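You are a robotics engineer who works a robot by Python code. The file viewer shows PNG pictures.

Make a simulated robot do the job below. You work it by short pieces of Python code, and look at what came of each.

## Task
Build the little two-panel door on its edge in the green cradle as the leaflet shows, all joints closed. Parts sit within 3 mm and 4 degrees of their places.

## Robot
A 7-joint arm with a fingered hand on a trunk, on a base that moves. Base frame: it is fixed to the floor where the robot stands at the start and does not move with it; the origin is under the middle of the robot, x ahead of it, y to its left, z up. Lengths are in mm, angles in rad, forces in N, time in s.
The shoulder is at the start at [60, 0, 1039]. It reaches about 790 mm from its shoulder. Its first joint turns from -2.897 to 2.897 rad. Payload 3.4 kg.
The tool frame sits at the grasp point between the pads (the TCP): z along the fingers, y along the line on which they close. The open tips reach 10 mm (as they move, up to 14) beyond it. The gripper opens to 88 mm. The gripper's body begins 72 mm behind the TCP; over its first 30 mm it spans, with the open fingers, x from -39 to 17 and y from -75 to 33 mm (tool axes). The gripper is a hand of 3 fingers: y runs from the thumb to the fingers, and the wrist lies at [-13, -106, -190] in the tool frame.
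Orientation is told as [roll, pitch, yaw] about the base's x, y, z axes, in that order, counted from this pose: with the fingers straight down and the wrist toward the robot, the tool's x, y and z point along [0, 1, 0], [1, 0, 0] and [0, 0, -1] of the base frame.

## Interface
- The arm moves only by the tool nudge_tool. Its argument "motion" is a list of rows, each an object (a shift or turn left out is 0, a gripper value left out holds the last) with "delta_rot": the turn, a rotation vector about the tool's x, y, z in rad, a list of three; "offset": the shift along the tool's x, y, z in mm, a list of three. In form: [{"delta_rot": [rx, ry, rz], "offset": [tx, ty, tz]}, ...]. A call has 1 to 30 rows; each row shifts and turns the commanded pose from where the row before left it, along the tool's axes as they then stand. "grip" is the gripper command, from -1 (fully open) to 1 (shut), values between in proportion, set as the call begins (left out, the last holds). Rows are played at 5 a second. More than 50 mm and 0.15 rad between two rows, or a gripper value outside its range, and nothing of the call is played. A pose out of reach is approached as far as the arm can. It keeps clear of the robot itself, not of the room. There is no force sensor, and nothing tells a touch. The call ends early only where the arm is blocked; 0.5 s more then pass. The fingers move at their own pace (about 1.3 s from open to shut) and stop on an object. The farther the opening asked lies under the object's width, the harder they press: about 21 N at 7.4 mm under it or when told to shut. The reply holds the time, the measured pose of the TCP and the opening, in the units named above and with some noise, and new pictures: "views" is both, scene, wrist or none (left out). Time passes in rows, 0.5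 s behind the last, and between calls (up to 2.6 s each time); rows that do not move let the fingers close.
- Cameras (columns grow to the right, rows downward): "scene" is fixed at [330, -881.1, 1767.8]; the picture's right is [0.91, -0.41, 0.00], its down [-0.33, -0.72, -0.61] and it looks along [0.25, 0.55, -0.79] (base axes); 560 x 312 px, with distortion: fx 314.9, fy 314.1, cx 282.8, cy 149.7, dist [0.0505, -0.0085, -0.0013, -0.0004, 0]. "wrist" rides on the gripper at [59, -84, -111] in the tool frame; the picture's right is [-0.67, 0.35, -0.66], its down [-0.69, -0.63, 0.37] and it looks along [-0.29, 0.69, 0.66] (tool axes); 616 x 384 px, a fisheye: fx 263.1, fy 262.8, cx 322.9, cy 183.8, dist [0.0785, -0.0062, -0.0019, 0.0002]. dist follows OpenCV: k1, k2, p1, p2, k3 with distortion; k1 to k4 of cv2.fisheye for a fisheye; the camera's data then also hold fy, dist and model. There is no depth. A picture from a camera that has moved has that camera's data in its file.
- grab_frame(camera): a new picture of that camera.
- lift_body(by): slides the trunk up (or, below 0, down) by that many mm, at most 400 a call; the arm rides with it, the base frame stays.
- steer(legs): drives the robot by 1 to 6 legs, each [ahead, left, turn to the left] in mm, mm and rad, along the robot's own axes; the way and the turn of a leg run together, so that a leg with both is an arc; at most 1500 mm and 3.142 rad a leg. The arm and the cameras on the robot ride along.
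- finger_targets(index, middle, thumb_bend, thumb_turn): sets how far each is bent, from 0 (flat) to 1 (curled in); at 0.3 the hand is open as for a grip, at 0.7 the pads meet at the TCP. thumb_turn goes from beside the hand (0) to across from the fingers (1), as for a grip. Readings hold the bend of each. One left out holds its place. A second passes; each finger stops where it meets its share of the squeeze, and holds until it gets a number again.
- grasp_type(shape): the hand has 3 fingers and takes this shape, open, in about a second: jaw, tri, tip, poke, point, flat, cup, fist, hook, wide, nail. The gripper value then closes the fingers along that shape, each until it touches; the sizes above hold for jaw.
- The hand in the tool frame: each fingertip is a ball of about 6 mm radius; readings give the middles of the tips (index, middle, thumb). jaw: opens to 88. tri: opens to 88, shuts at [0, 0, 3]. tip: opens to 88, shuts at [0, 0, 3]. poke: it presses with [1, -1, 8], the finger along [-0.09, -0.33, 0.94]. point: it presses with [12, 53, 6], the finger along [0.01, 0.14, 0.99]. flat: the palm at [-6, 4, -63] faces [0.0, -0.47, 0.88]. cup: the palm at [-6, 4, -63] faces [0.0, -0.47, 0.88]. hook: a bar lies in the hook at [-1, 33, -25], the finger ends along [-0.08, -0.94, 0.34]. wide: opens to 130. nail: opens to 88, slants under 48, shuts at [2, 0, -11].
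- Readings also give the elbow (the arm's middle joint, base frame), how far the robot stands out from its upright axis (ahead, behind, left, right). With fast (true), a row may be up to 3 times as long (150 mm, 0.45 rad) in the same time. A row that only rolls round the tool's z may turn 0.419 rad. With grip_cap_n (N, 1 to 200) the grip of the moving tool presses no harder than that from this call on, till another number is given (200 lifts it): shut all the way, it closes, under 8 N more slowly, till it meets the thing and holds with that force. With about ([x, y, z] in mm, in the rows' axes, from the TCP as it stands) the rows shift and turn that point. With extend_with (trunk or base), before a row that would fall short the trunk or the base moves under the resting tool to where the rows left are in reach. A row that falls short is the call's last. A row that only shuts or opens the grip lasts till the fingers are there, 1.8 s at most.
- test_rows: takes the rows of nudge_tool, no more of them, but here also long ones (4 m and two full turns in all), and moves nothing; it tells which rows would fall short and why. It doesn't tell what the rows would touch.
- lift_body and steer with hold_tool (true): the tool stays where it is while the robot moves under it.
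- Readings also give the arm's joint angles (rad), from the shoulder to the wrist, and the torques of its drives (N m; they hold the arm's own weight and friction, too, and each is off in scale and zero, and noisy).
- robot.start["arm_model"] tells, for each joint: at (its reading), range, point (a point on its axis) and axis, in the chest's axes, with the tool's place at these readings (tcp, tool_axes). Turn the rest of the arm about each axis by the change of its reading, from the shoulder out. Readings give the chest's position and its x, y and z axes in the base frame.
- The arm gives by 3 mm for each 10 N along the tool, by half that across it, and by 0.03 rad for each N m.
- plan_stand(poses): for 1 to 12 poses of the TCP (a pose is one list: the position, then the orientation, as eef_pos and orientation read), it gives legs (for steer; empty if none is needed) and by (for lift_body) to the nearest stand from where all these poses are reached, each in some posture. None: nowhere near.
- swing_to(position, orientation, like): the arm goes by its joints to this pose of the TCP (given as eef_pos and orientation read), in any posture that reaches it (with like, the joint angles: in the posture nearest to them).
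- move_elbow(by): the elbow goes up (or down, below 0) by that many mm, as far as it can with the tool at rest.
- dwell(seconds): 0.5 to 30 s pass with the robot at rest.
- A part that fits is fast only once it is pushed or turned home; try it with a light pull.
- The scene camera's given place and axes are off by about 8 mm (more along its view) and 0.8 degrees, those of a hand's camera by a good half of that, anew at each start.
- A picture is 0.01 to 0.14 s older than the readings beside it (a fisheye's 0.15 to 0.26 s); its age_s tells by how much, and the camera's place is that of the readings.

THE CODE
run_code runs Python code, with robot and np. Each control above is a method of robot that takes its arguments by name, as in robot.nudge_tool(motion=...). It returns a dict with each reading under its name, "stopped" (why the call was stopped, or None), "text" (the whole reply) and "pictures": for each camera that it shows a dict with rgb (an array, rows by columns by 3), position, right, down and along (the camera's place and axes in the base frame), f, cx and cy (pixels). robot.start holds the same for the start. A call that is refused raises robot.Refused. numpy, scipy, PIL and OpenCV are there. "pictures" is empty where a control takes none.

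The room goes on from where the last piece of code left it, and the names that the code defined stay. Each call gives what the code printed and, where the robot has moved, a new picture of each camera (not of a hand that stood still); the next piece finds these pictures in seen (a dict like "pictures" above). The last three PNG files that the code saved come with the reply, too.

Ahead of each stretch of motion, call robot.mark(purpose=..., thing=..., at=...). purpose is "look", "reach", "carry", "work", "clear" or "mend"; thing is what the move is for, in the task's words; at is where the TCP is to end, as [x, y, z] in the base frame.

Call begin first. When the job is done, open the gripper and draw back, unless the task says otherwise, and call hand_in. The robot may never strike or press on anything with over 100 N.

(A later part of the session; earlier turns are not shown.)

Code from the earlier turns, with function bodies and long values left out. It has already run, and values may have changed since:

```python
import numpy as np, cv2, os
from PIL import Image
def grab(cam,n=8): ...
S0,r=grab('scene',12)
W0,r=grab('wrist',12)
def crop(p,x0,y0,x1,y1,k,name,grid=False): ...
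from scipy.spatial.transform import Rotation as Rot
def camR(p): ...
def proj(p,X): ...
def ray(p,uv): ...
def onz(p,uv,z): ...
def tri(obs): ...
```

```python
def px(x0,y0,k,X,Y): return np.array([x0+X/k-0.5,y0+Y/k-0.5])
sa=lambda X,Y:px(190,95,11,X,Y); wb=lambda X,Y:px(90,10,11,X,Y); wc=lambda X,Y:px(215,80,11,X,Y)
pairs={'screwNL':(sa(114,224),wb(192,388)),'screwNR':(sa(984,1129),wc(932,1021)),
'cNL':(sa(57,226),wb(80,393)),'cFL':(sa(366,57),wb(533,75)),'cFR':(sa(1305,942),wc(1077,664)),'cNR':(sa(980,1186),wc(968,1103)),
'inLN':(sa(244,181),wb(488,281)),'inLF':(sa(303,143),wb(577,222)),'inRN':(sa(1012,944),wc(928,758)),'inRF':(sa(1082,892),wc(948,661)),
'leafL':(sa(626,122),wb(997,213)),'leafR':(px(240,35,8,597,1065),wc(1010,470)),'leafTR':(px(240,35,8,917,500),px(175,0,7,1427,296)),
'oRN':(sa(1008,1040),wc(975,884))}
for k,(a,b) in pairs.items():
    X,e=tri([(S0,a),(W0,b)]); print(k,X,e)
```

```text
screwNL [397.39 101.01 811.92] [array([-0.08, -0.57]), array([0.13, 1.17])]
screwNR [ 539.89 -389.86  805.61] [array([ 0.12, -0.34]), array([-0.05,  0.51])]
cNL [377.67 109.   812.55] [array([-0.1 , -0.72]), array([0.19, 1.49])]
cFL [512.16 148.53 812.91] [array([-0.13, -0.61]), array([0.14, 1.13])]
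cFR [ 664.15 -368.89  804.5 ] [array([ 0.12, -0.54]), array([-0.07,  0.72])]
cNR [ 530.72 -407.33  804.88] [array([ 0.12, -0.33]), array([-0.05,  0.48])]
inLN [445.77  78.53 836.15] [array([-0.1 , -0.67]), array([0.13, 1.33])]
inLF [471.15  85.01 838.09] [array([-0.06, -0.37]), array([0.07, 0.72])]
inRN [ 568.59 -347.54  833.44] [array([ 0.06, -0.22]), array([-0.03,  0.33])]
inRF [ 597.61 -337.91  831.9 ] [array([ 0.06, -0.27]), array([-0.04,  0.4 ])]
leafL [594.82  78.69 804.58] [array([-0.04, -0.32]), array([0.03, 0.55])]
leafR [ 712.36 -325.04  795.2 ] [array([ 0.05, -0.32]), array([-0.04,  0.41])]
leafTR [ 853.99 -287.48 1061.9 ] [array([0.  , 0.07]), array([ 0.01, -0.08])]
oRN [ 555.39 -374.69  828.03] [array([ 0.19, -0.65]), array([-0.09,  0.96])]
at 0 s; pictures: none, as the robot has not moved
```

```python
th=np.radians(16.3); U=np.array([np.cos(th),np.sin(th),0]); V=np.array([-np.sin(th),np.cos(th),0]); Z=np.array([0,0,1.])
O=np.array([521,-130,0.])
def T(X): X=np.atleast_2d(X)-O; return np.c_[X@U,X@V,X[:,2]]
s1=lambda X,Y:px(150,40,12,X,Y); s2=lambda X,Y:px(275,180,12,X,Y); s3=lambda X,Y:px(340,120,12,X,Y)
def show(n,pts,z):
    P=onz(S0,pts,z); print(n); print(np.c_[P,T(P)[:,:2]])
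show('stile far',[s1(100,560),s1(1080,92),s1(1150,150),s1(172,625)],835)
show('stile near',[s1(218,690),s1(1215,197),s1(1285,255),s1(292,757)],835)
show('stile near bot',[s1(308,812),s1(1287,310)],810)
show('rail1',[s2(138,512),s2(638,105),s2(755,210),s2(248,632),s2(92,620),s2(145,680),s2(728,100),s2(778,150)],830)
show('rail2',[s2(340,740),s2(850,295),s2(972,412),s2(462,872),s2(295,858),s2(355,915),s2(937,290),s2(993,345)],830)
show('rail3',[s2(565,982),s2(1078,510),s2(1212,630),s2(697,1130),s2(522,1103),s2(585,1168),s2(1168,498),s2(1228,555)],830)
show('rack',[s3(97,690),s3(645,1155)],800)
show('table',[(428/3,265/3),(755/3,117/3),(1368/3,558/3),(1005/3,930/3)],797)
for z in (980,1000,1020):
    show('panel top %d'%z,[s3(335,235),s3(912,660),s3(512,95),s3(1085,500)],z)
show('panel low',[s3(200,640),s3(675,1030)],830)
show('leaflet',[sa(626,122),px(240,35,8,597,1065),px(240,35,8,877,858)],797)
show('leaflet top',[px(240,35,8,262,37),px(240,35,8,917,500)],1062)
```

```text
stile far
[[ 276.33  317.06  835.   -109.36  497.76]
 [ 698.74  442.78  835.    331.36  499.87]
 [ 711.22  394.25  835.    329.71  449.79]
 [ 292.56  271.85  835.   -106.47  449.81]]
stile near
[[ 300.06  231.54  835.   -110.58  409.02]
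 [ 724.08  354.56  835.    330.92  408.08]
 [ 735.87  308.44  835.    329.28  360.51]
 [ 315.95  187.43  835.   -107.72  362.23]]
stile near bot
[[ 314.35  186.21  810.   -109.59  361.5 ]
 [ 734.41  307.21  810.    327.55  359.74]]
rail1
[[ 517.32 -494.97  830.   -105.97 -349.26]
 [ 699.76 -441.06  830.     84.27 -348.73]
 [ 712.73 -484.22  830.     84.61 -393.8 ]
 [ 529.3  -537.08  830.   -106.29 -393.05]
 [ 493.77 -517.29  830.   -134.84 -364.08]
 [ 499.48 -537.73  830.   -135.09 -385.3 ]
 [ 723.96 -450.24  830.    104.92 -364.33]
 [ 728.5  -470.26  830.    103.66 -384.83]]
rail2
[[ 538.05 -572.73  830.   -107.9  -429.72]
 [ 722.92 -517.94  830.     84.92 -429.02]
 [ 734.27 -561.62  830.     83.55 -474.12]
 [ 550.48 -615.47  830.   -107.96 -474.23]
 [ 514.14 -595.12  830.   -137.13 -444.5 ]
 [ 521.35 -613.98  830.   -135.5  -464.62]
 [ 745.51 -526.47  830.    104.21 -443.55]
 [ 750.34 -547.01  830.    103.08 -464.62]]
rail3
[[ 560.73 -649.74  830.   -107.74 -510.  ]
 [ 744.3  -597.15  830.     83.21 -511.05]
 [ 757.08 -639.36  830.     83.63 -555.15]
 [ 572.52 -693.19  830.   -108.62 -555.01]
 [ 537.45 -670.55  830.   -135.93 -523.44]
 [ 543.93 -689.79  830.   -135.11 -543.73]
 [ 767.87 -604.01  830.    103.91 -524.25]
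 [ 772.91 -623.86  830.    103.17 -544.71]]
rack
[[ 800.53 -415.62  800.    188.13 -352.6 ]
 [ 856.98 -608.38  800.    188.21 -553.45]]
table
[[ 209.75  378.29  797.   -156.08  575.21]
 [ 796.78  538.17  797.    452.23  563.91]
 [1127.93 -603.18  797.    449.73 -624.51]
 [ 538.23 -772.96  797.   -163.92 -621.95]]
panel top 980
[[ 847.8  -404.07  980.    236.74 -354.78]
 [ 899.2  -577.05  980.    237.52 -535.23]
 [ 920.22 -381.99  980.    312.45 -353.9 ]
 [ 969.78 -556.02  980.    311.17 -534.85]]
panel top 1000
[[ 834.65 -416.18 1000.    220.73 -362.71]
 [ 884.75 -584.77 1000.    221.49 -538.59]
 [ 905.23 -394.66 1000.    294.51 -361.86]
 [ 953.53 -564.27 1000.    293.26 -538.22]]
panel top 1020
[[ 821.51 -428.29 1020.    204.71 -370.65]
 [ 870.3  -592.49 1020.    205.45 -541.94]
 [ 890.25 -407.33 1020.    276.57 -369.82]
 [ 937.29 -572.53 1020.    275.36 -541.58]]
panel low
[[ 822.83 -427.57  830.    206.18 -370.33]
 [ 870.84 -589.68  830.    206.76 -539.39]]
leaflet
[[ 596.38   84.3   797.    132.49  184.53]
 [ 710.8  -327.25  797.    126.82 -242.59]
 [ 894.99 -274.83  797.    318.3  -243.97]]
leaflet top
[[ 741.03  117.55 1062.    280.67  175.85]
 [ 854.09 -287.27 1062.    275.56 -244.44]]
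at 0 s; pictures: none, as the robot has not moved
```

```python
import time
show('floor',[(40/3,820/3),(512/3,480/3),(585/3,545/3),(1200/3,770/3),(1420/3,930/3),(1160/3,795/3)],0)
show('fence bottom rail',[(465/3,485/3),(310/3,580/3),(0,755/3),(530/3,455/3)],150)
crop(S0,0,60,220,312,5,'a.png',20)
crop(W0,30,0,130,60,12,'b.png',10)
crop(W0,300,120,400,230,10,'c.png',10)
R0=np.array([[0,1,0],[1,0,0],[0,0,-1.]]).T
def o2R(o): return Rot.from_euler('xyz',o).as_matrix()@R0
def R2o(R): return Rot.from_matrix(R@R0.T).as_euler('xyz')
am=robot.start['arm_model']; AT=np.array(am['at']); RG=np.array(am['range']); PT=np.array(am['point']); AX=np.array(am['axis']); AX/=np.linalg.norm(AX,axis=1)[:,None]
TA=np.array(am['tool_axes']).T; u_,s_,v_=np.linalg.svd(TA); TA=u_@v_
def fk(q,full=False):
    R=np.eye(3); t=np.zeros(3); pts=[]; axs=[]
    for i in range(7):
        pts.append(R@PT[i]+t); axs.append(R@AX[i])
        Ri=Rot.from_rotvec(AX[i]*(q[i]-AT[i])).as_matrix()
        t=t+R@(PT[i]-Ri@PT[i]); R=R@Ri
    p=R@np.array(am['tcp'])+t
    return (p,R@TA,np.array(pts),np.array(axs)) if full else (p,R@TA)
def ik(p,R,q0,chest,w=None,it=60):
    cp,cR=chest; p=cR.T@(p-cp); R=cR.T@R; q=np.array(q0,float)
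    for k in range(it):
        pp,RR,pts,axs=fk(q,True)
        e=np.r_[p-pp,300*Rot.from_matrix(R@RR.T).as_rotvec()]
        if np.linalg.norm(e)<0.1: break
        J=np.vstack([np.cross(axs,pp-pts).T,300*axs.T])
        dq=J.T@np.linalg.solve(J@J.T+100*np.eye(6),e)
        dq*=min(1,0.3/np.abs(dq).max()); q=np.clip(q+dq,RG[:,0],RG[:,1])
    return q,np.linalg.norm(e)
last=robot.start
def chest(r): return np.array(r['chest position'],float),np.array(r['chest axes'],float).T
print(fk(AT))
```

```text
floor
[[ -746.06   192.34    -0.   -1125.66   665.  ]
 [  156.6    593.09     0.    -146.81   796.3 ]
 [  261.7    352.95     0.    -113.33   536.31]
 [ 1174.74  -600.41     0.     495.43  -634.99]
 [ 1339.16  -961.66     0.     551.86 -1027.86]
 [ 1080.03  -607.9      0.     402.43  -615.59]]
fence bottom rail
[[   80.67   495.26   150.    -247.14   723.72]
 [ -228.35   389.63   150.    -573.38   709.06]
 [ -719.28   248.55   150.   -1084.18   711.44]
 [  220.32   518.08   150.    -106.7    706.42]]
(array([ 189.8, -324.7,  103.2]), array([[ 0.,  1., -0.],
       [ 1.,  0.,  0.],
       [ 0., -0., -1.]]))
at 0 s; pictures: a.png, b.png, c.png
```

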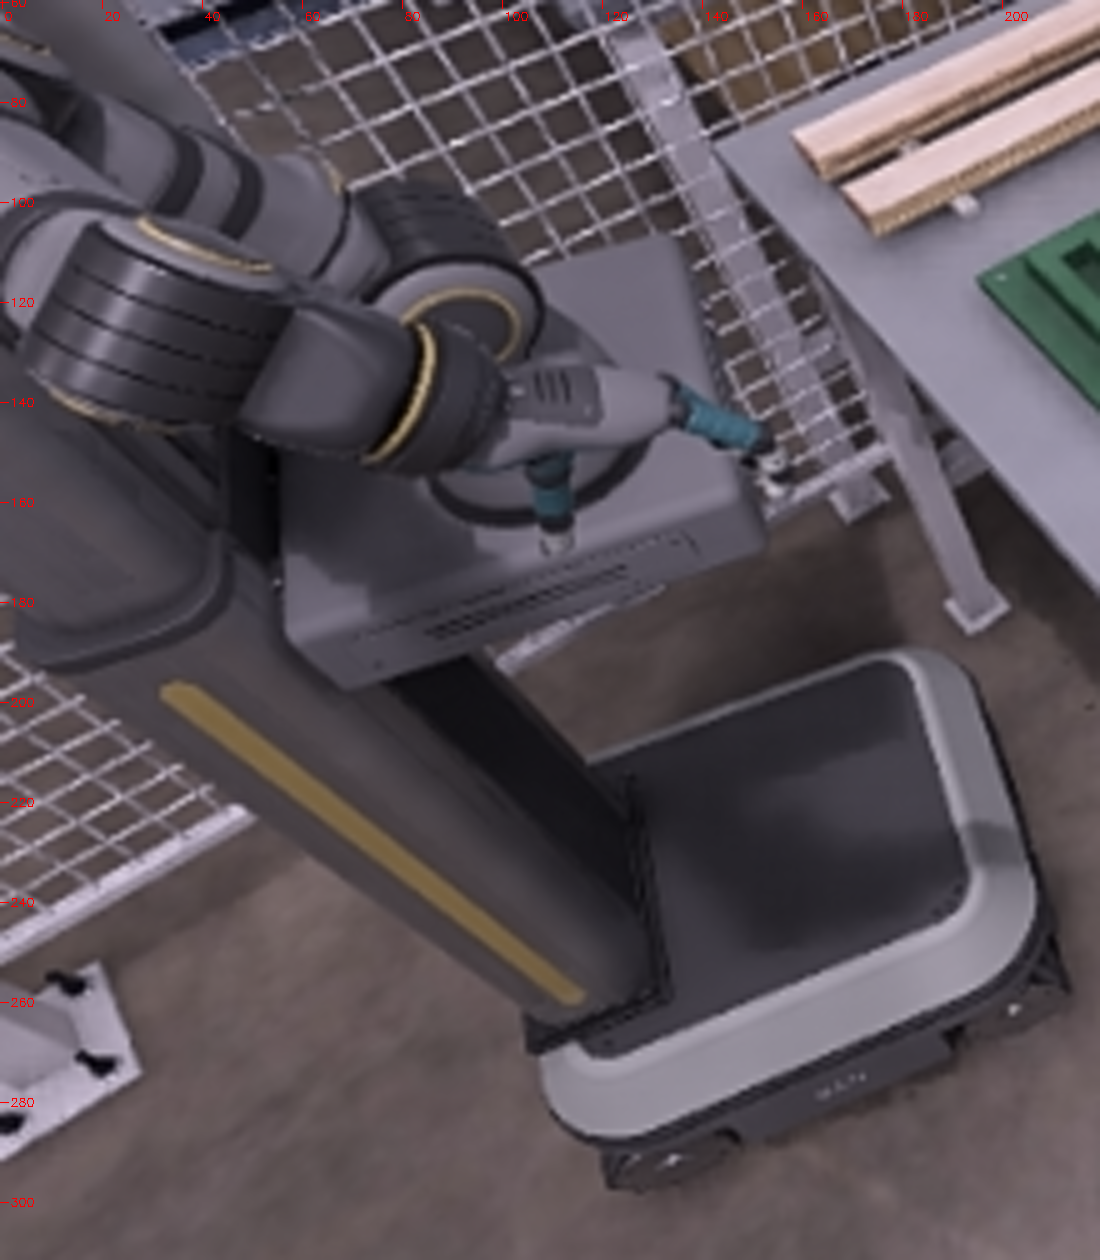

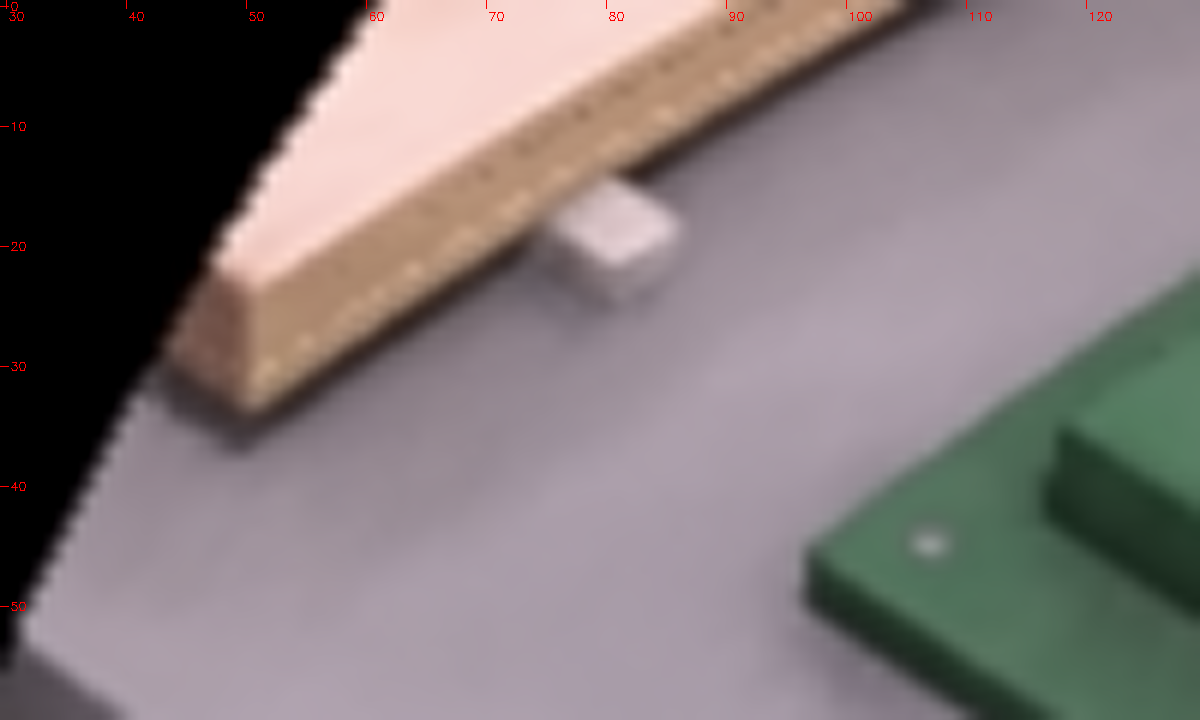

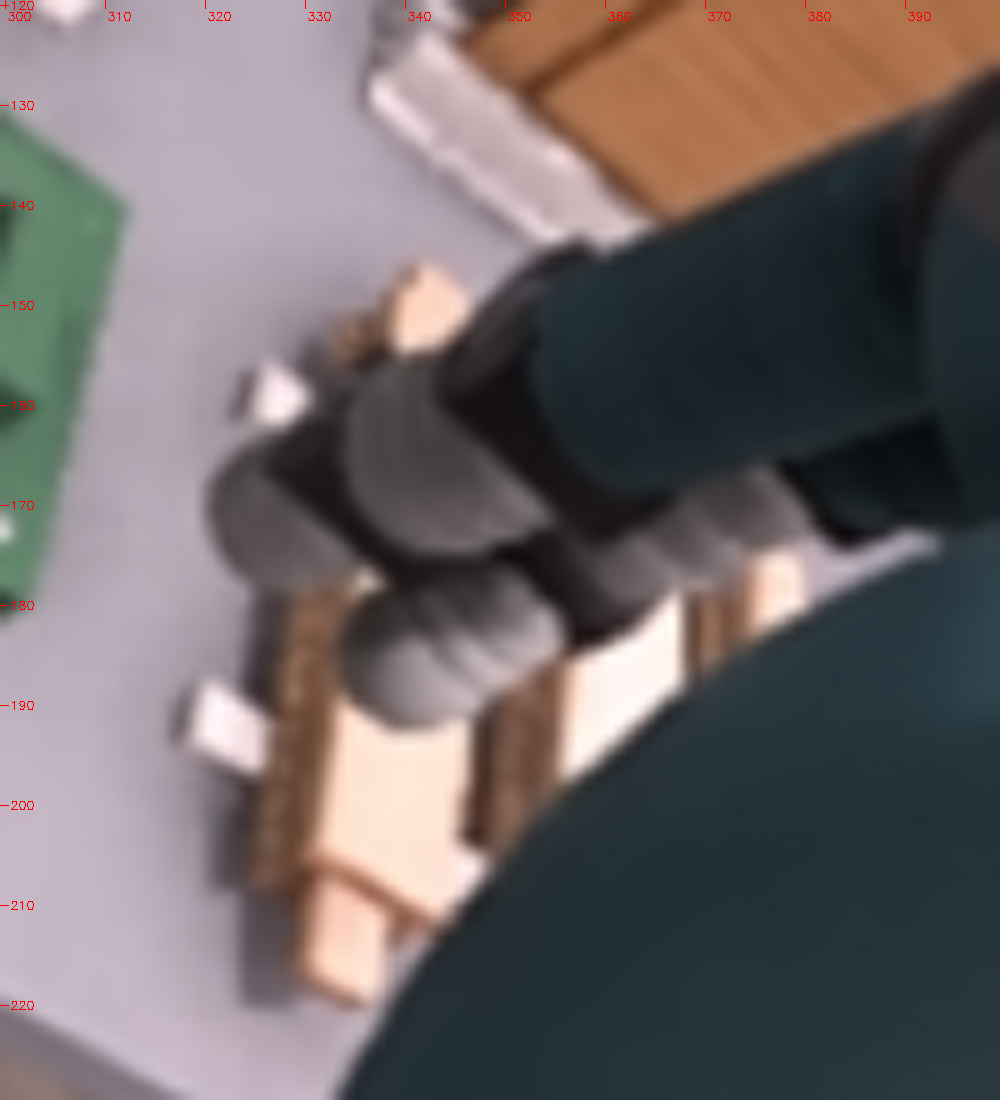

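```python
for i in range(4):
    r=robot.grab_frame(camera='wrist'); p=r['pictures']['wrist']; print(r.keys(),p['position'],p['along'].tolist(),p['age_s'])
TF=np.c_[U,V,Z]
def W(u,v,z): return O+TF@np.array([u,v,z],float)
def RT(yaw=0,ru=0,rv=0):
    # hand down, yawed (deg, table frame), then turned about table u and v axes
    return TF@Rot.from_euler('y',rv,degrees=True).as_matrix()@Rot.from_euler('x',ru,degrees=True).as_matrix()@Rot.from_euler('z',yaw,degrees=True).as_matrix()@R0
from scipy.spatial.transform import Slerp
def interp(p0,Ra,p1,Rb,n):
    d=Rot.from_matrix(Ra.T@Rb).as_rotvec()
    return [(p0+(p1-p0)*s,Ra@Rot.from_rotvec(d*s).as_matrix()) for s in np.arange(1,n+1)/n]
def simpath(wps,r=None,q=None,ch=None,n=10):
    r=r or last; ch=ch or chest(r); q=np.array(r['joint angles']) if q is None else q
    pp,RR=fk(q); p0=ch[0]+ch[1]@pp; Ra=ch[1]@RR
    for p1,Rb in wps:
        worst=0
        for p,R in interp(p0,Ra,p1,Rb,n):
            q,e=ik(p,R,q,ch); worst=max(worst,e)
        pts=fk(q,True)[2]; pw=ch[0]+pts@ch[1].T
        print('q',q,'err %.1f'%worst,'elbow',T(pw[3])[0].round(),'wrist',T(pw[5])[0].round())
        p0,Ra=p1,Rb
    return q
print(RT(-90,70))
simpath([(W(-150,150,1050),RT(-45)),(W(40,385,950),RT(-90)),(W(60,385,828),RT(-90,-7)),(W(60,375,840),RT(-90,30)),(W(60,365,840),RT(-90,65)),(W(80,350,900),RT(-90,30)),(W(110,365,845),RT(-90,0,-10)),(W(60,330,950),RT(-80)),(W(0,0,950),RT(0)),(W(0,0,845),RT(0))])
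```

```text
dict_keys(['stopped', 'text', 'taken', 'pictures']) [ 101.4 -266.  1252. ] [0.696, -0.2844, -0.6594] 0.23
dict_keys(['stopped', 'text', 'taken', 'pictures']) [ 101.4 -266.  1252. ] [0.696, -0.2844, -0.6594] 0.23
dict_keys(['stopped', 'text', 'taken', 'pictures']) [ 101.4 -266.  1252. ] [0.696, -0.2844, -0.6594] 0.23
dict_keys(['stopped', 'text', 'taken', 'pictures']) [ 101.4 -266.  1252. ] [0.696, -0.2844, -0.6594] 0.23
[[ 0.96  0.1  -0.26]
 [ 0.28 -0.33  0.9 ]
 [ 0.   -0.94 -0.34]]
q [ 0.53 -0.75  0.38  2.43  0.08  0.8   0.31] err 0.0 elbow [-503.  375. 1251.] wrist [-234.  216. 1240.]
q [ 1.7  -1.06  1.9   1.25  0.34  1.5   1.66] err 0.1 elbow [-283.  454. 1156.] wrist [  27.  491. 1140.]
q [ 1.8  -1.36  2.02  1.1   0.39  1.41  1.81] err 0.0 elbow [-252.  463. 1078.] wrist [  47.  513. 1003.]
q [ 1.97 -0.97  2.19  1.48  0.71  1.11  1.4 ] err 0.0 elbow [-242.  412. 1169.] wrist [  47.  372. 1057.]
q [ 2.41 -0.88  2.49  1.57  1.11  1.18  0.89] err 0.0 elbow [-200.  329. 1184.] wrist [  47.  238. 1016.]
q [ 2.06 -0.91  2.15  1.36  0.63  1.25  1.39] err 0.0 elbow [-235.  390. 1185.] wrist [  67.  347. 1117.]
q [ 1.87 -1.3   2.01  1.14  0.43  1.21  1.82] err 0.0 elbow [-240.  450. 1095.] wrist [  65.  471. 1030.]
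q [ 1.73 -0.98  1.9   1.41  0.28  1.25  1.44] err 0.0 elbow [-281.  442. 1174.] wrist [  29.  432. 1140.]
q [ 2.86 -0.48  2.27  1.78  1.16  0.86 -1.47] err 0.1 elbow [-266.  227. 1260.] wrist [-106.  -13. 1140.]
q [ 2.86 -0.78  2.26  1.84  1.61  0.88 -1.81] err 0.1 elbow [-207.  227. 1208.] wrist [-106.  -13. 1035.]
at 0 s; pictures: none, as the robot has not moved
```

```python
from scipy.interpolate import PchipInterpolator, CubicSpline
from scipy.spatial.transform import RotationSpline
def meas(r=None):
    r=r or last; return np.array(r['eef_pos'],float),o2R(r['orientation'])
cmd=[np.array(robot.start['eef_pos'],float),o2R(robot.start['orientation'])]
def plan(wps,v=45,w=0.13,ease=True,start=None):
    s0=start or cmd
    P=np.array([s0[0]]+[a for a,b in wps]); Rs=Rot.from_matrix(np.array([s0[1]]+[b for a,b in wps]))
    seg=np.maximum(np.linalg.norm(np.diff(P,axis=0),axis=1)/v,(Rs[:-1].inv()*Rs[1:]).magnitude()/w)+1e-6
    t=np.r_[0,np.cumsum(seg)]; tt=np.linspace(0,t[-1],600)
    if len(wps)>1:
        Pd=PchipInterpolator(t,(P-O)@TF)(tt)@TF.T+O; Rd=RotationSpline(t,Rs)(tt)
    else:
        Pd=P[0]+np.outer(tt/t[-1],P[1]-P[0]); Rd=Slerp(t,Rs)(tt)
    c=np.r_[0,np.cumsum(np.maximum(np.linalg.norm(np.diff(Pd,axis=0),axis=1)/v,(Rd[:-1].inv()*Rd[1:]).magnitude()/w)+1e-9)]
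    L=c[-1]; n=max(1,int(np.ceil(L)))
    while True:
        st=np.array([min(1,(i+1)/2.5,(n-i)/2.5) for i in range(n)]) if ease else np.ones(n)
        if st.sum()>=L-1e-6: break
        n+=1
    cs=np.cumsum(st)/st.sum()*L; ti=np.clip(np.interp(cs,c,tt),0,t[-1]); ti[-1]=t[-1]
    Pn=np.c_[[np.interp(ti,tt,Pd[:,k]) for k in range(3)]].T; Rn=Slerp(tt,Rd)(ti).as_matrix()
    return list(zip(Pn,Rn))
def rows_of(poses,start=None):
    p,R=start or cmd; rows=[]
    for p1,R1 in poses:
        rows.append({'offset':[float(x) for x in R.T@(p1-p)],'delta_rot':[float(x) for x in Rot.from_matrix(R.T@R1).as_rotvec()]}); p,R=p1,R1
    return rows
LOG=[]
def status(r):
    p,R=meas(r); e=Rot.from_matrix(R@cmd[1].T).as_rotvec()
    print('t',r['t'],'stopped',r['stopped'],'tcp(T)',T(p)[0],'err(T)',(p-cmd[0])@TF,'rot err deg',np.degrees(e@TF),'width',r['width'],'bend',r['bend'])
    print('  q',r['joint angles'],'tq',r['joint torques'],'elbow',T(r['elbow'])[0].round(),'chest',r['chest position'],'tips',r['fingertips'])
def play(poses,test=True,**kw):
    global last
    for i in range(0,len(poses),30):
        ps=poses[i:i+30]; rows=rows_of(ps)
        r=robot.nudge_tool(motion=rows,**kw); last=r; LOG.append(r)
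        cmd[0],cmd[1]=ps[-1][0].copy(),ps[-1][1].copy()
        status(r)
        if r['stopped']: print(r['text']); break
    return r
def test(poses):
    r=robot.test_rows(motion=rows_of(poses[:30])); print(len(poses),'rows:',r['text'])
path=plan([(W(-200,0,1100),RT(-28)),(W(-70,130,1000),RT(-45))])
test(path)
_=simpath(path[::3],n=2)
```

```text
11 rows: every row is in reach
fingertips at the last pose, as now bent (base frame): [[463.0, -43.0, 998.0], [457.0, -56.0, 997.0], [373.0, 0.0, 999.0]]
q [-0.19 -0.51 -1.22  1.66  0.08  1.32 -1.06] err 0.0 elbow [-525.  233. 1272.] wrist [-463.  -68. 1330.]
q [ 0.09 -0.49 -0.71  1.97  0.1   1.03 -0.72] err 0.0 elbow [-506.  269. 1281.] wrist [-352.   -2. 1307.]
q [ 0.22 -0.46 -0.22  2.21 -0.01  0.74 -0.15] err 0.0 elbow [-484.  289. 1287.] wrist [-245.   89. 1263.]
q [ 0.42 -0.32  0.36  2.3  -0.27  0.57  0.62] err 0.0 elbow [-438.  297. 1296.] wrist [-164.  182. 1200.]
at 0 s; pictures: scene, wrist
```

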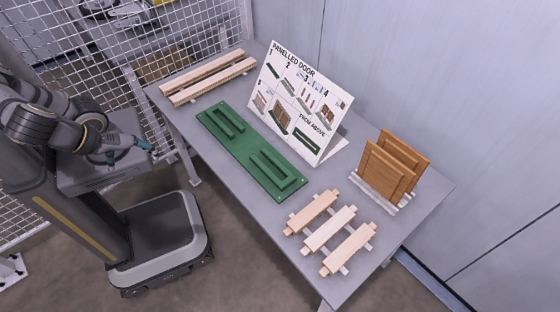

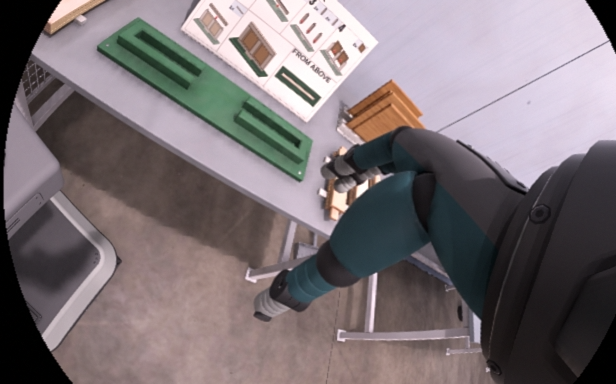

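```python
p_,R_=meas(robot.start); pw=robot.start['pictures']['wrist']
CAM_t=R_.T@(pw['position']-p_); CAM_R=R_.T@camR(pw); print(CAM_t,CAM_R.T)
def wcam(p,R,base=None):
    q=dict(base or W0); M=R@CAM_R
    q['position']=p+R@CAM_t; q['right'],q['down'],q['along']=M[:,0],M[:,1],M[:,2]; return q
def boxedges(lo,hi):
    c=np.array([[x,y,z] for x in (lo[0],hi[0]) for y in (lo[1],hi[1]) for z in (lo[2],hi[2])],float)
    return [(c[i],c[j]) for i in range(8) for j in range(i+1,8) if bin(i^j).count('1')==1]
rough=[((-70,-270,797),(70,270,807)),((-14,-221,807),(14,221,833)),((-108,361,807),(330,409,835)),((-108,450,807),(330,498,835)),((130,-243,797),(131,180,798)),((278,-243,1061),(279,180,1062))]+[((-106,v-22,805),(84,v+22,830)) for v in (-371,-452,-533)]+[((u-4,-540,810),(u+4,-370,1020)) for u in (206,277)]
def preview(p,R,boxes=rough):
    c=wcam(p,R); im=np.clip(W0['rgb'],0,255).astype(np.uint8).copy()
    for lo,hi in boxes:
        for a,b in boxedges(lo,hi):
            X=O+(a+np.outer(np.linspace(0,1,20),b-a))@TF.T
            ok=((X-c['position'])@c['along'])>-20
            if ok.sum()>1: cv2.polylines(im,[proj(c,X[ok]).round().astype(np.int32)],False,(255,255,0),1)
    return im
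ims=[preview(W(-150,20,1050),RT(-30)),preview(W(-110,70,1010),RT(-40)),preview(W(-50,200,980),RT(-60)),preview(W(40,385,930),RT(-90))]
Image.fromarray(np.vstack([np.hstack(ims[:2]),np.hstack(ims[2:])])).save('a.png')
```

```text
[  59.3   -86.68 -110.57] [[-0.67  0.35 -0.66]
 [-0.69 -0.63  0.37]
 [-0.28  0.69  0.66]]
at 0 s; pictures: a.png
```

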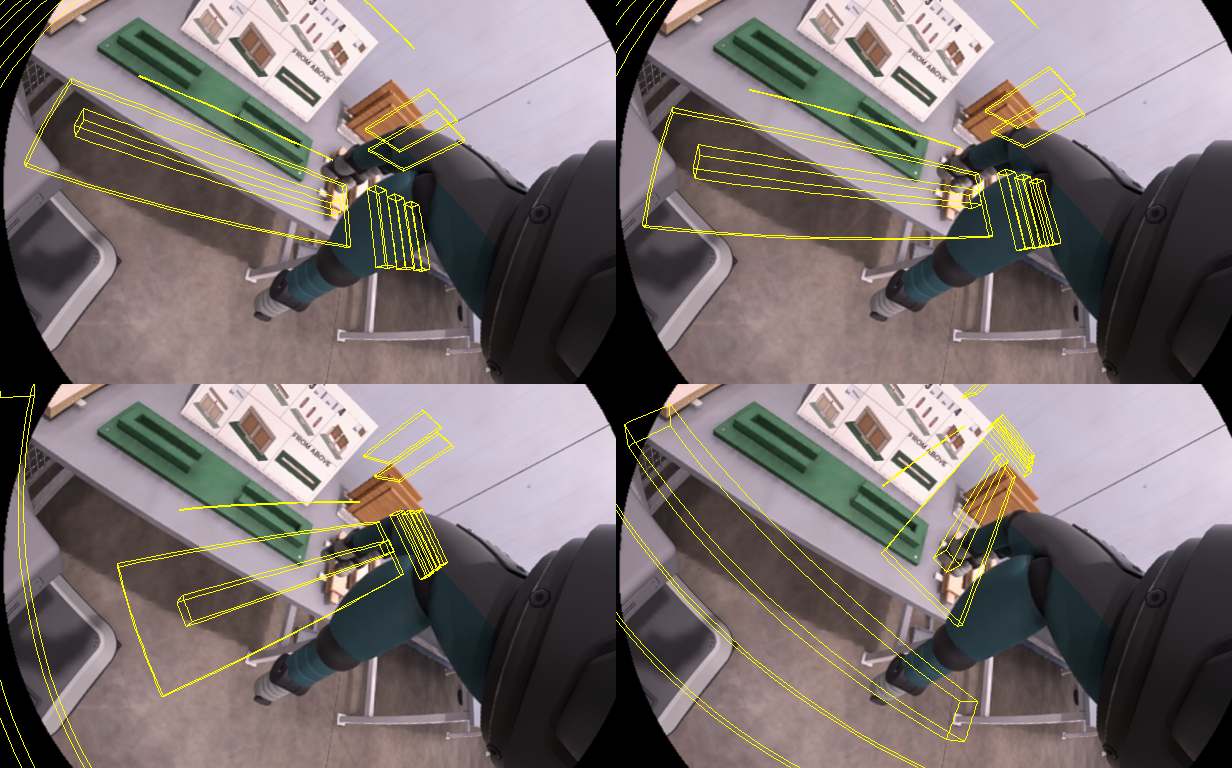

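```python
VIEWS={'S0':S0,'W0':W0}; W0['r']=robot.start
def snap(name,n=10,scene=False):
    p,_=grab('wrist',n); p['r']=last; p['cmd']=(cmd[0].copy(),cmd[1].copy()); del p['ims']; VIEWS[name]=p
    if scene:
        s,_=grab('scene',6); del s['ims']; s['r']=last; VIEWS['S'+name]=s
    return p
robot.mark(purpose='reach',thing='bottom stile',at=list(W(60,385,828)))
r=play(plan([(W(-130,50,1030),RT(-35))]))
A=snap('A',scene=True)
crop(A,0,0,616,384,2.5,'a.png',50)
p_,R_=meas(); print(R_.T@(A['position']-p_), (R_.T@camR(A)).T)
```

```text
t 3.1 stopped None tcp(T) [-129.67   49.69 1030.3 ] err(T) [ 0.33 -0.31  0.3 ] rot err deg [ 0.03  0.05 -0.04] width 87.5 bend [0.3, 0.3, 0.3, 0.97]
  q [0.22, -0.382, -0.161, 2.292, -0.04, 0.586, -0.035] tq [-0.28, -2.19, -0.12, -5.74, 0.09, -0.46, -0.08] elbow [-463.  280. 1293.] chest [-0.5, 0.4, 1038.7] tips [[5.2, 49.3, 2.3], [-9.1, 49.9, 2.9], [0.7, -50.0, 1.3]]
[  59.99  -84.77 -111.82] [[-0.67  0.35 -0.66]
 [-0.69 -0.63  0.36]
 [-0.29  0.69  0.66]]
at 3 s; pictures: scene, wrist, a.png
```

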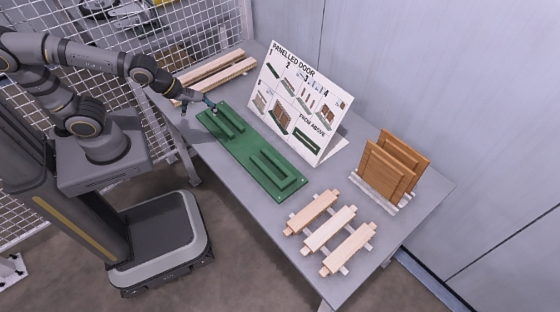

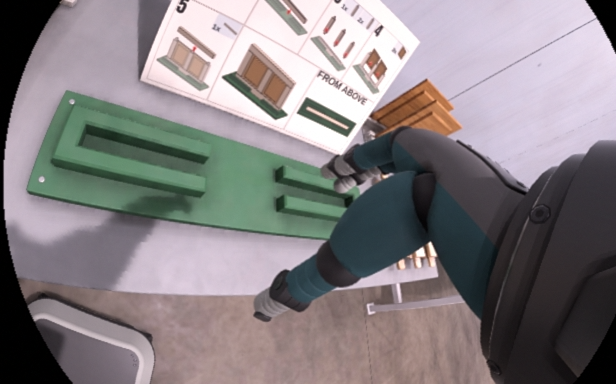

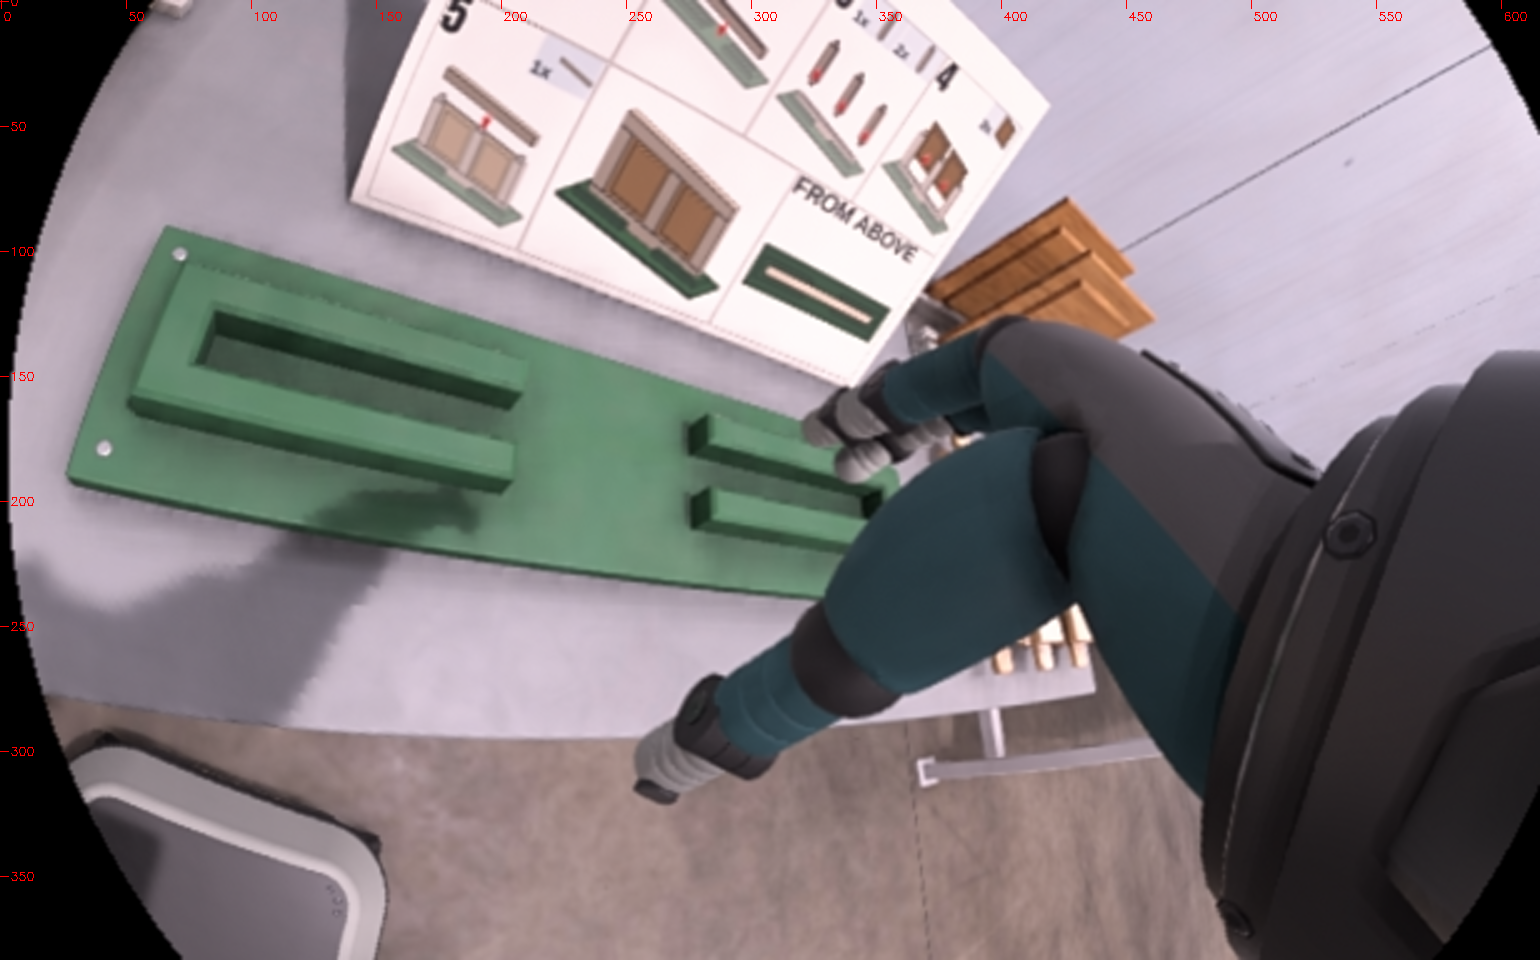

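```python
def rect(p,o,ex,ey,w,h,k,name=None):
    xs,ys=np.meshgrid((np.arange(int(w*k))+0.5)/k,(np.arange(int(h*k))+0.5)/k)
    X=o+xs.reshape(-1,1)*ex+ys.reshape(-1,1)*ey
    uv=proj(p,X).astype(np.float32).reshape(xs.shape+(2,))
    im=np.clip(cv2.remap(p['rgb'].astype(np.float32),uv[...,0],uv[...,1],cv2.INTER_CUBIC),0,255).astype(np.uint8)
    if name: Image.fromarray(im).save(name)
    return im
o=W(278,180,1062); ey=W(130,180,797)-o; ey/=np.linalg.norm(ey)
rect(A,o,-V,ey,425,310,3.6,'a.png')
crop(A,20,85,220,210,7,'b.png',10)
crop(A,260,150,370,245,10,'c.png',10)
```

```text
at 3 s; pictures: a.png, b.png, c.png
```

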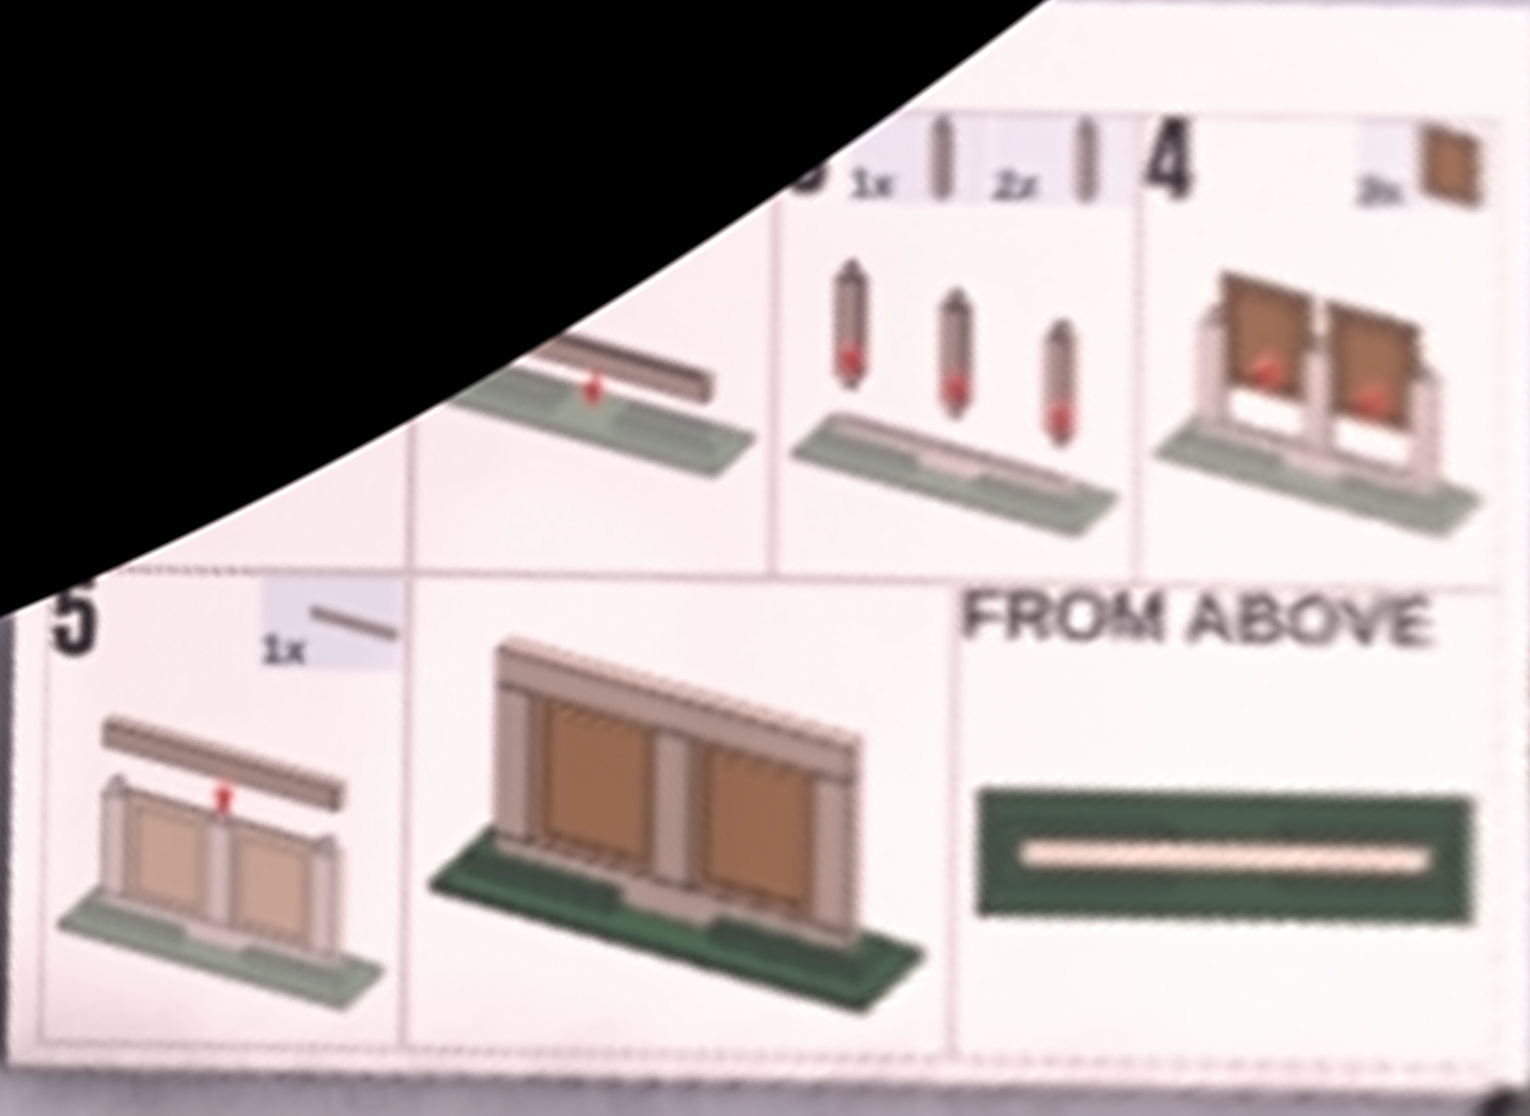

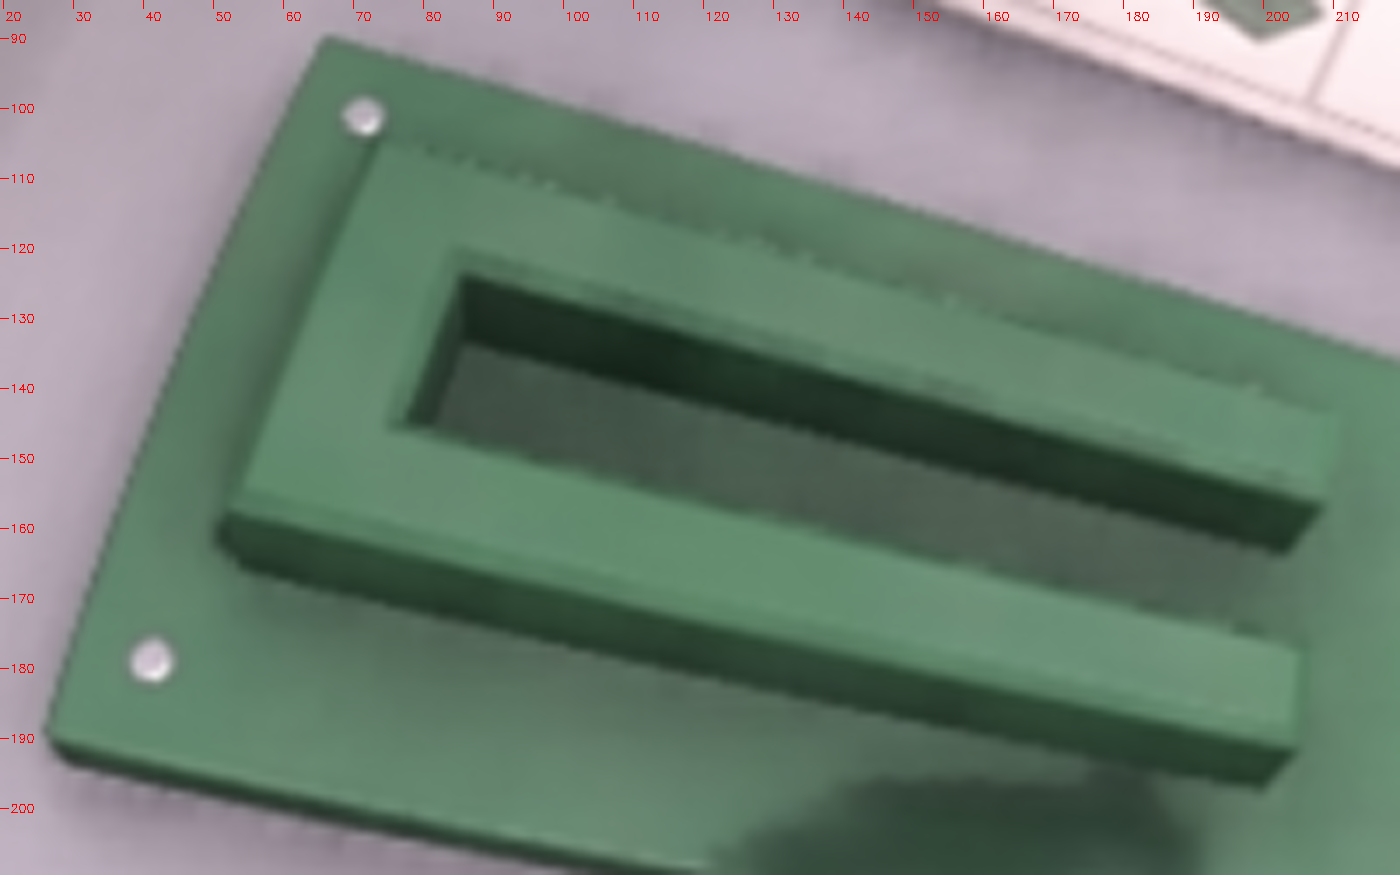

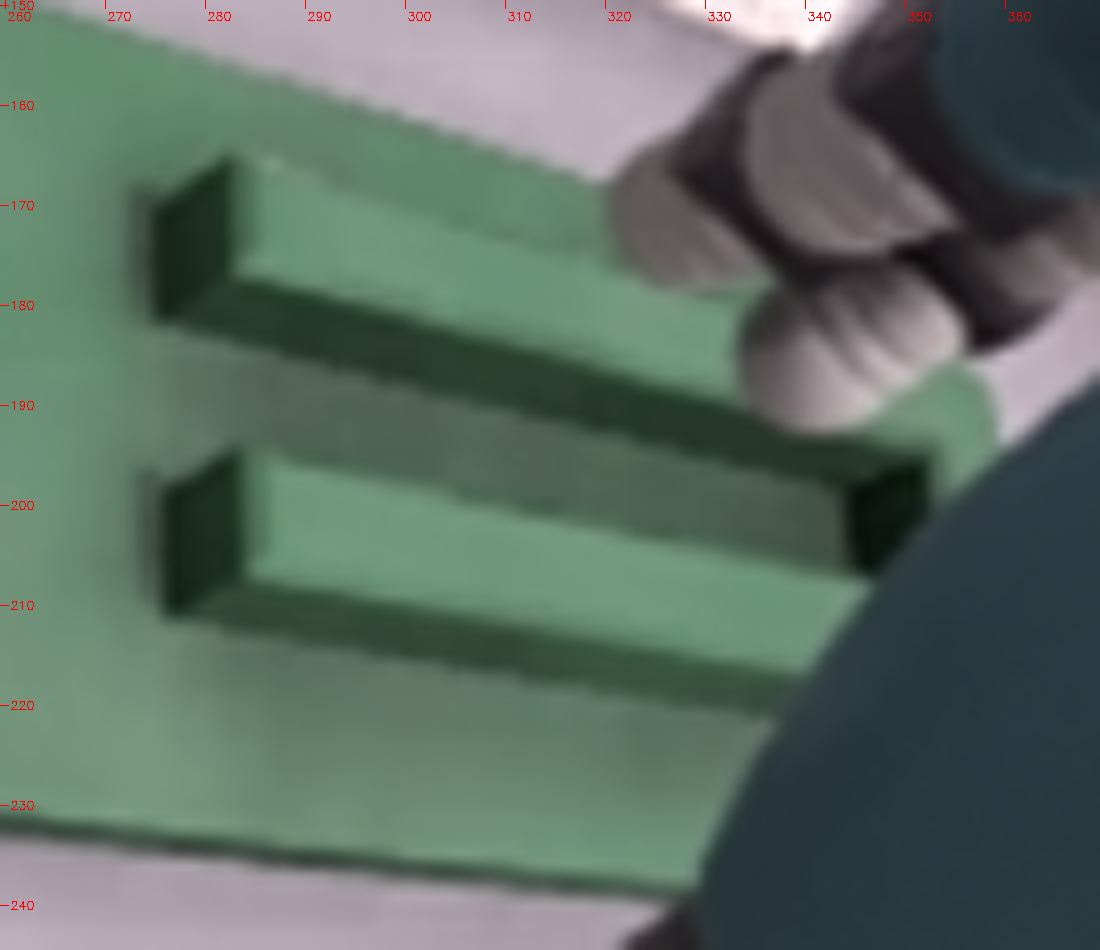

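```python
path=plan([(W(-30,260,985),RT(-68)),(W(55,388,915),RT(-90,-5))])
test(path)
r=play(path,grip=-0.6)
B=snap('B',scene=True)
crop(B,0,0,616,384,2.5,'a.png',50)
```

```text
11 rows: every row is in reach
fingertips at the last pose, as now bent (base frame): [[483.0, 213.0, 917.0], [470.0, 208.0, 917.0], [451.0, 306.0, 910.0]]
t 5.9 stopped None tcp(T) [ 55.91 388.21 914.8 ] err(T) [ 0.91  0.21 -0.2 ] rot err deg [-0.04  0.29  0.28] width 70.5 bend [0.38, 0.38, 0.38, 0.98]
  q [-0.379, 0.988, 0.784, 1.124, -1.15, 1.824, 2.402] tq [-0.56, -11.3, 1.94, -3.98, -0.43, 0.27, -0.11] elbow [-178.  300. 1158.] chest [0.1, 1.4, 1038.6] tips [[5.3, 40.8, 2.9], [-8.8, 41.2, 3.4], [-0.1, -42.0, 3.1]]
at 6 s; pictures: scene, wrist, a.png
```

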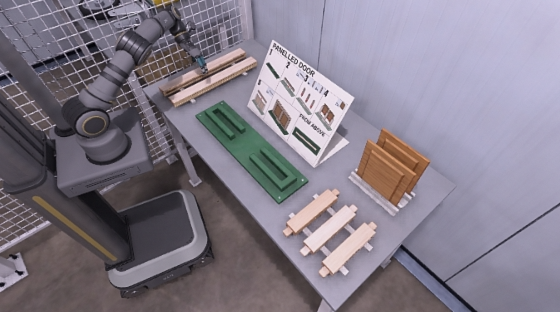

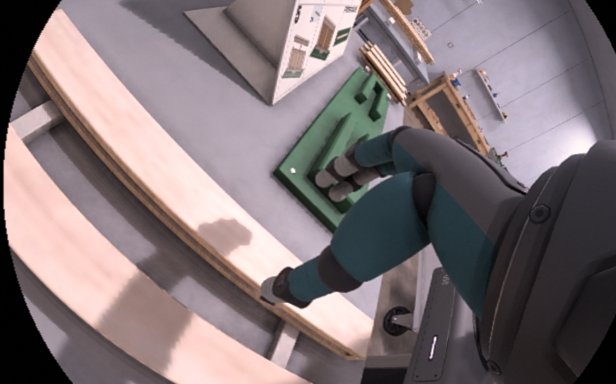

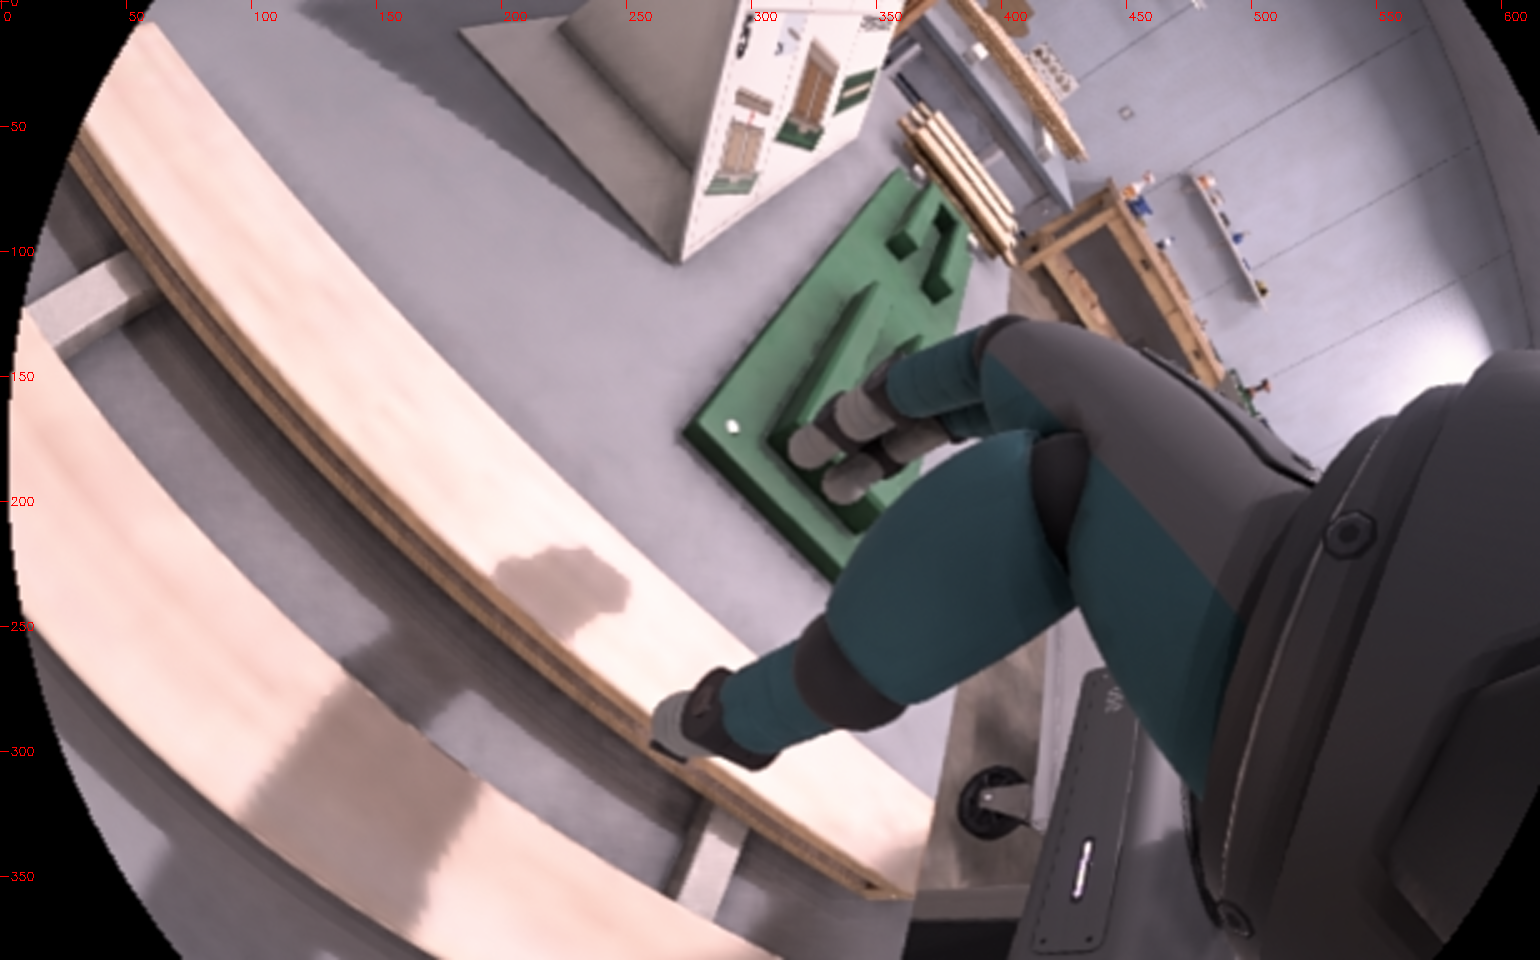

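```python
crop(B,260,30,410,240,6,'a.png',10)
crop(B,0,0,180,260,5,'b.png',10)
crop(B,180,230,390,384,7,'c.png',10)
```

```text
at 6 s; pictures: a.png, b.png, c.png
```

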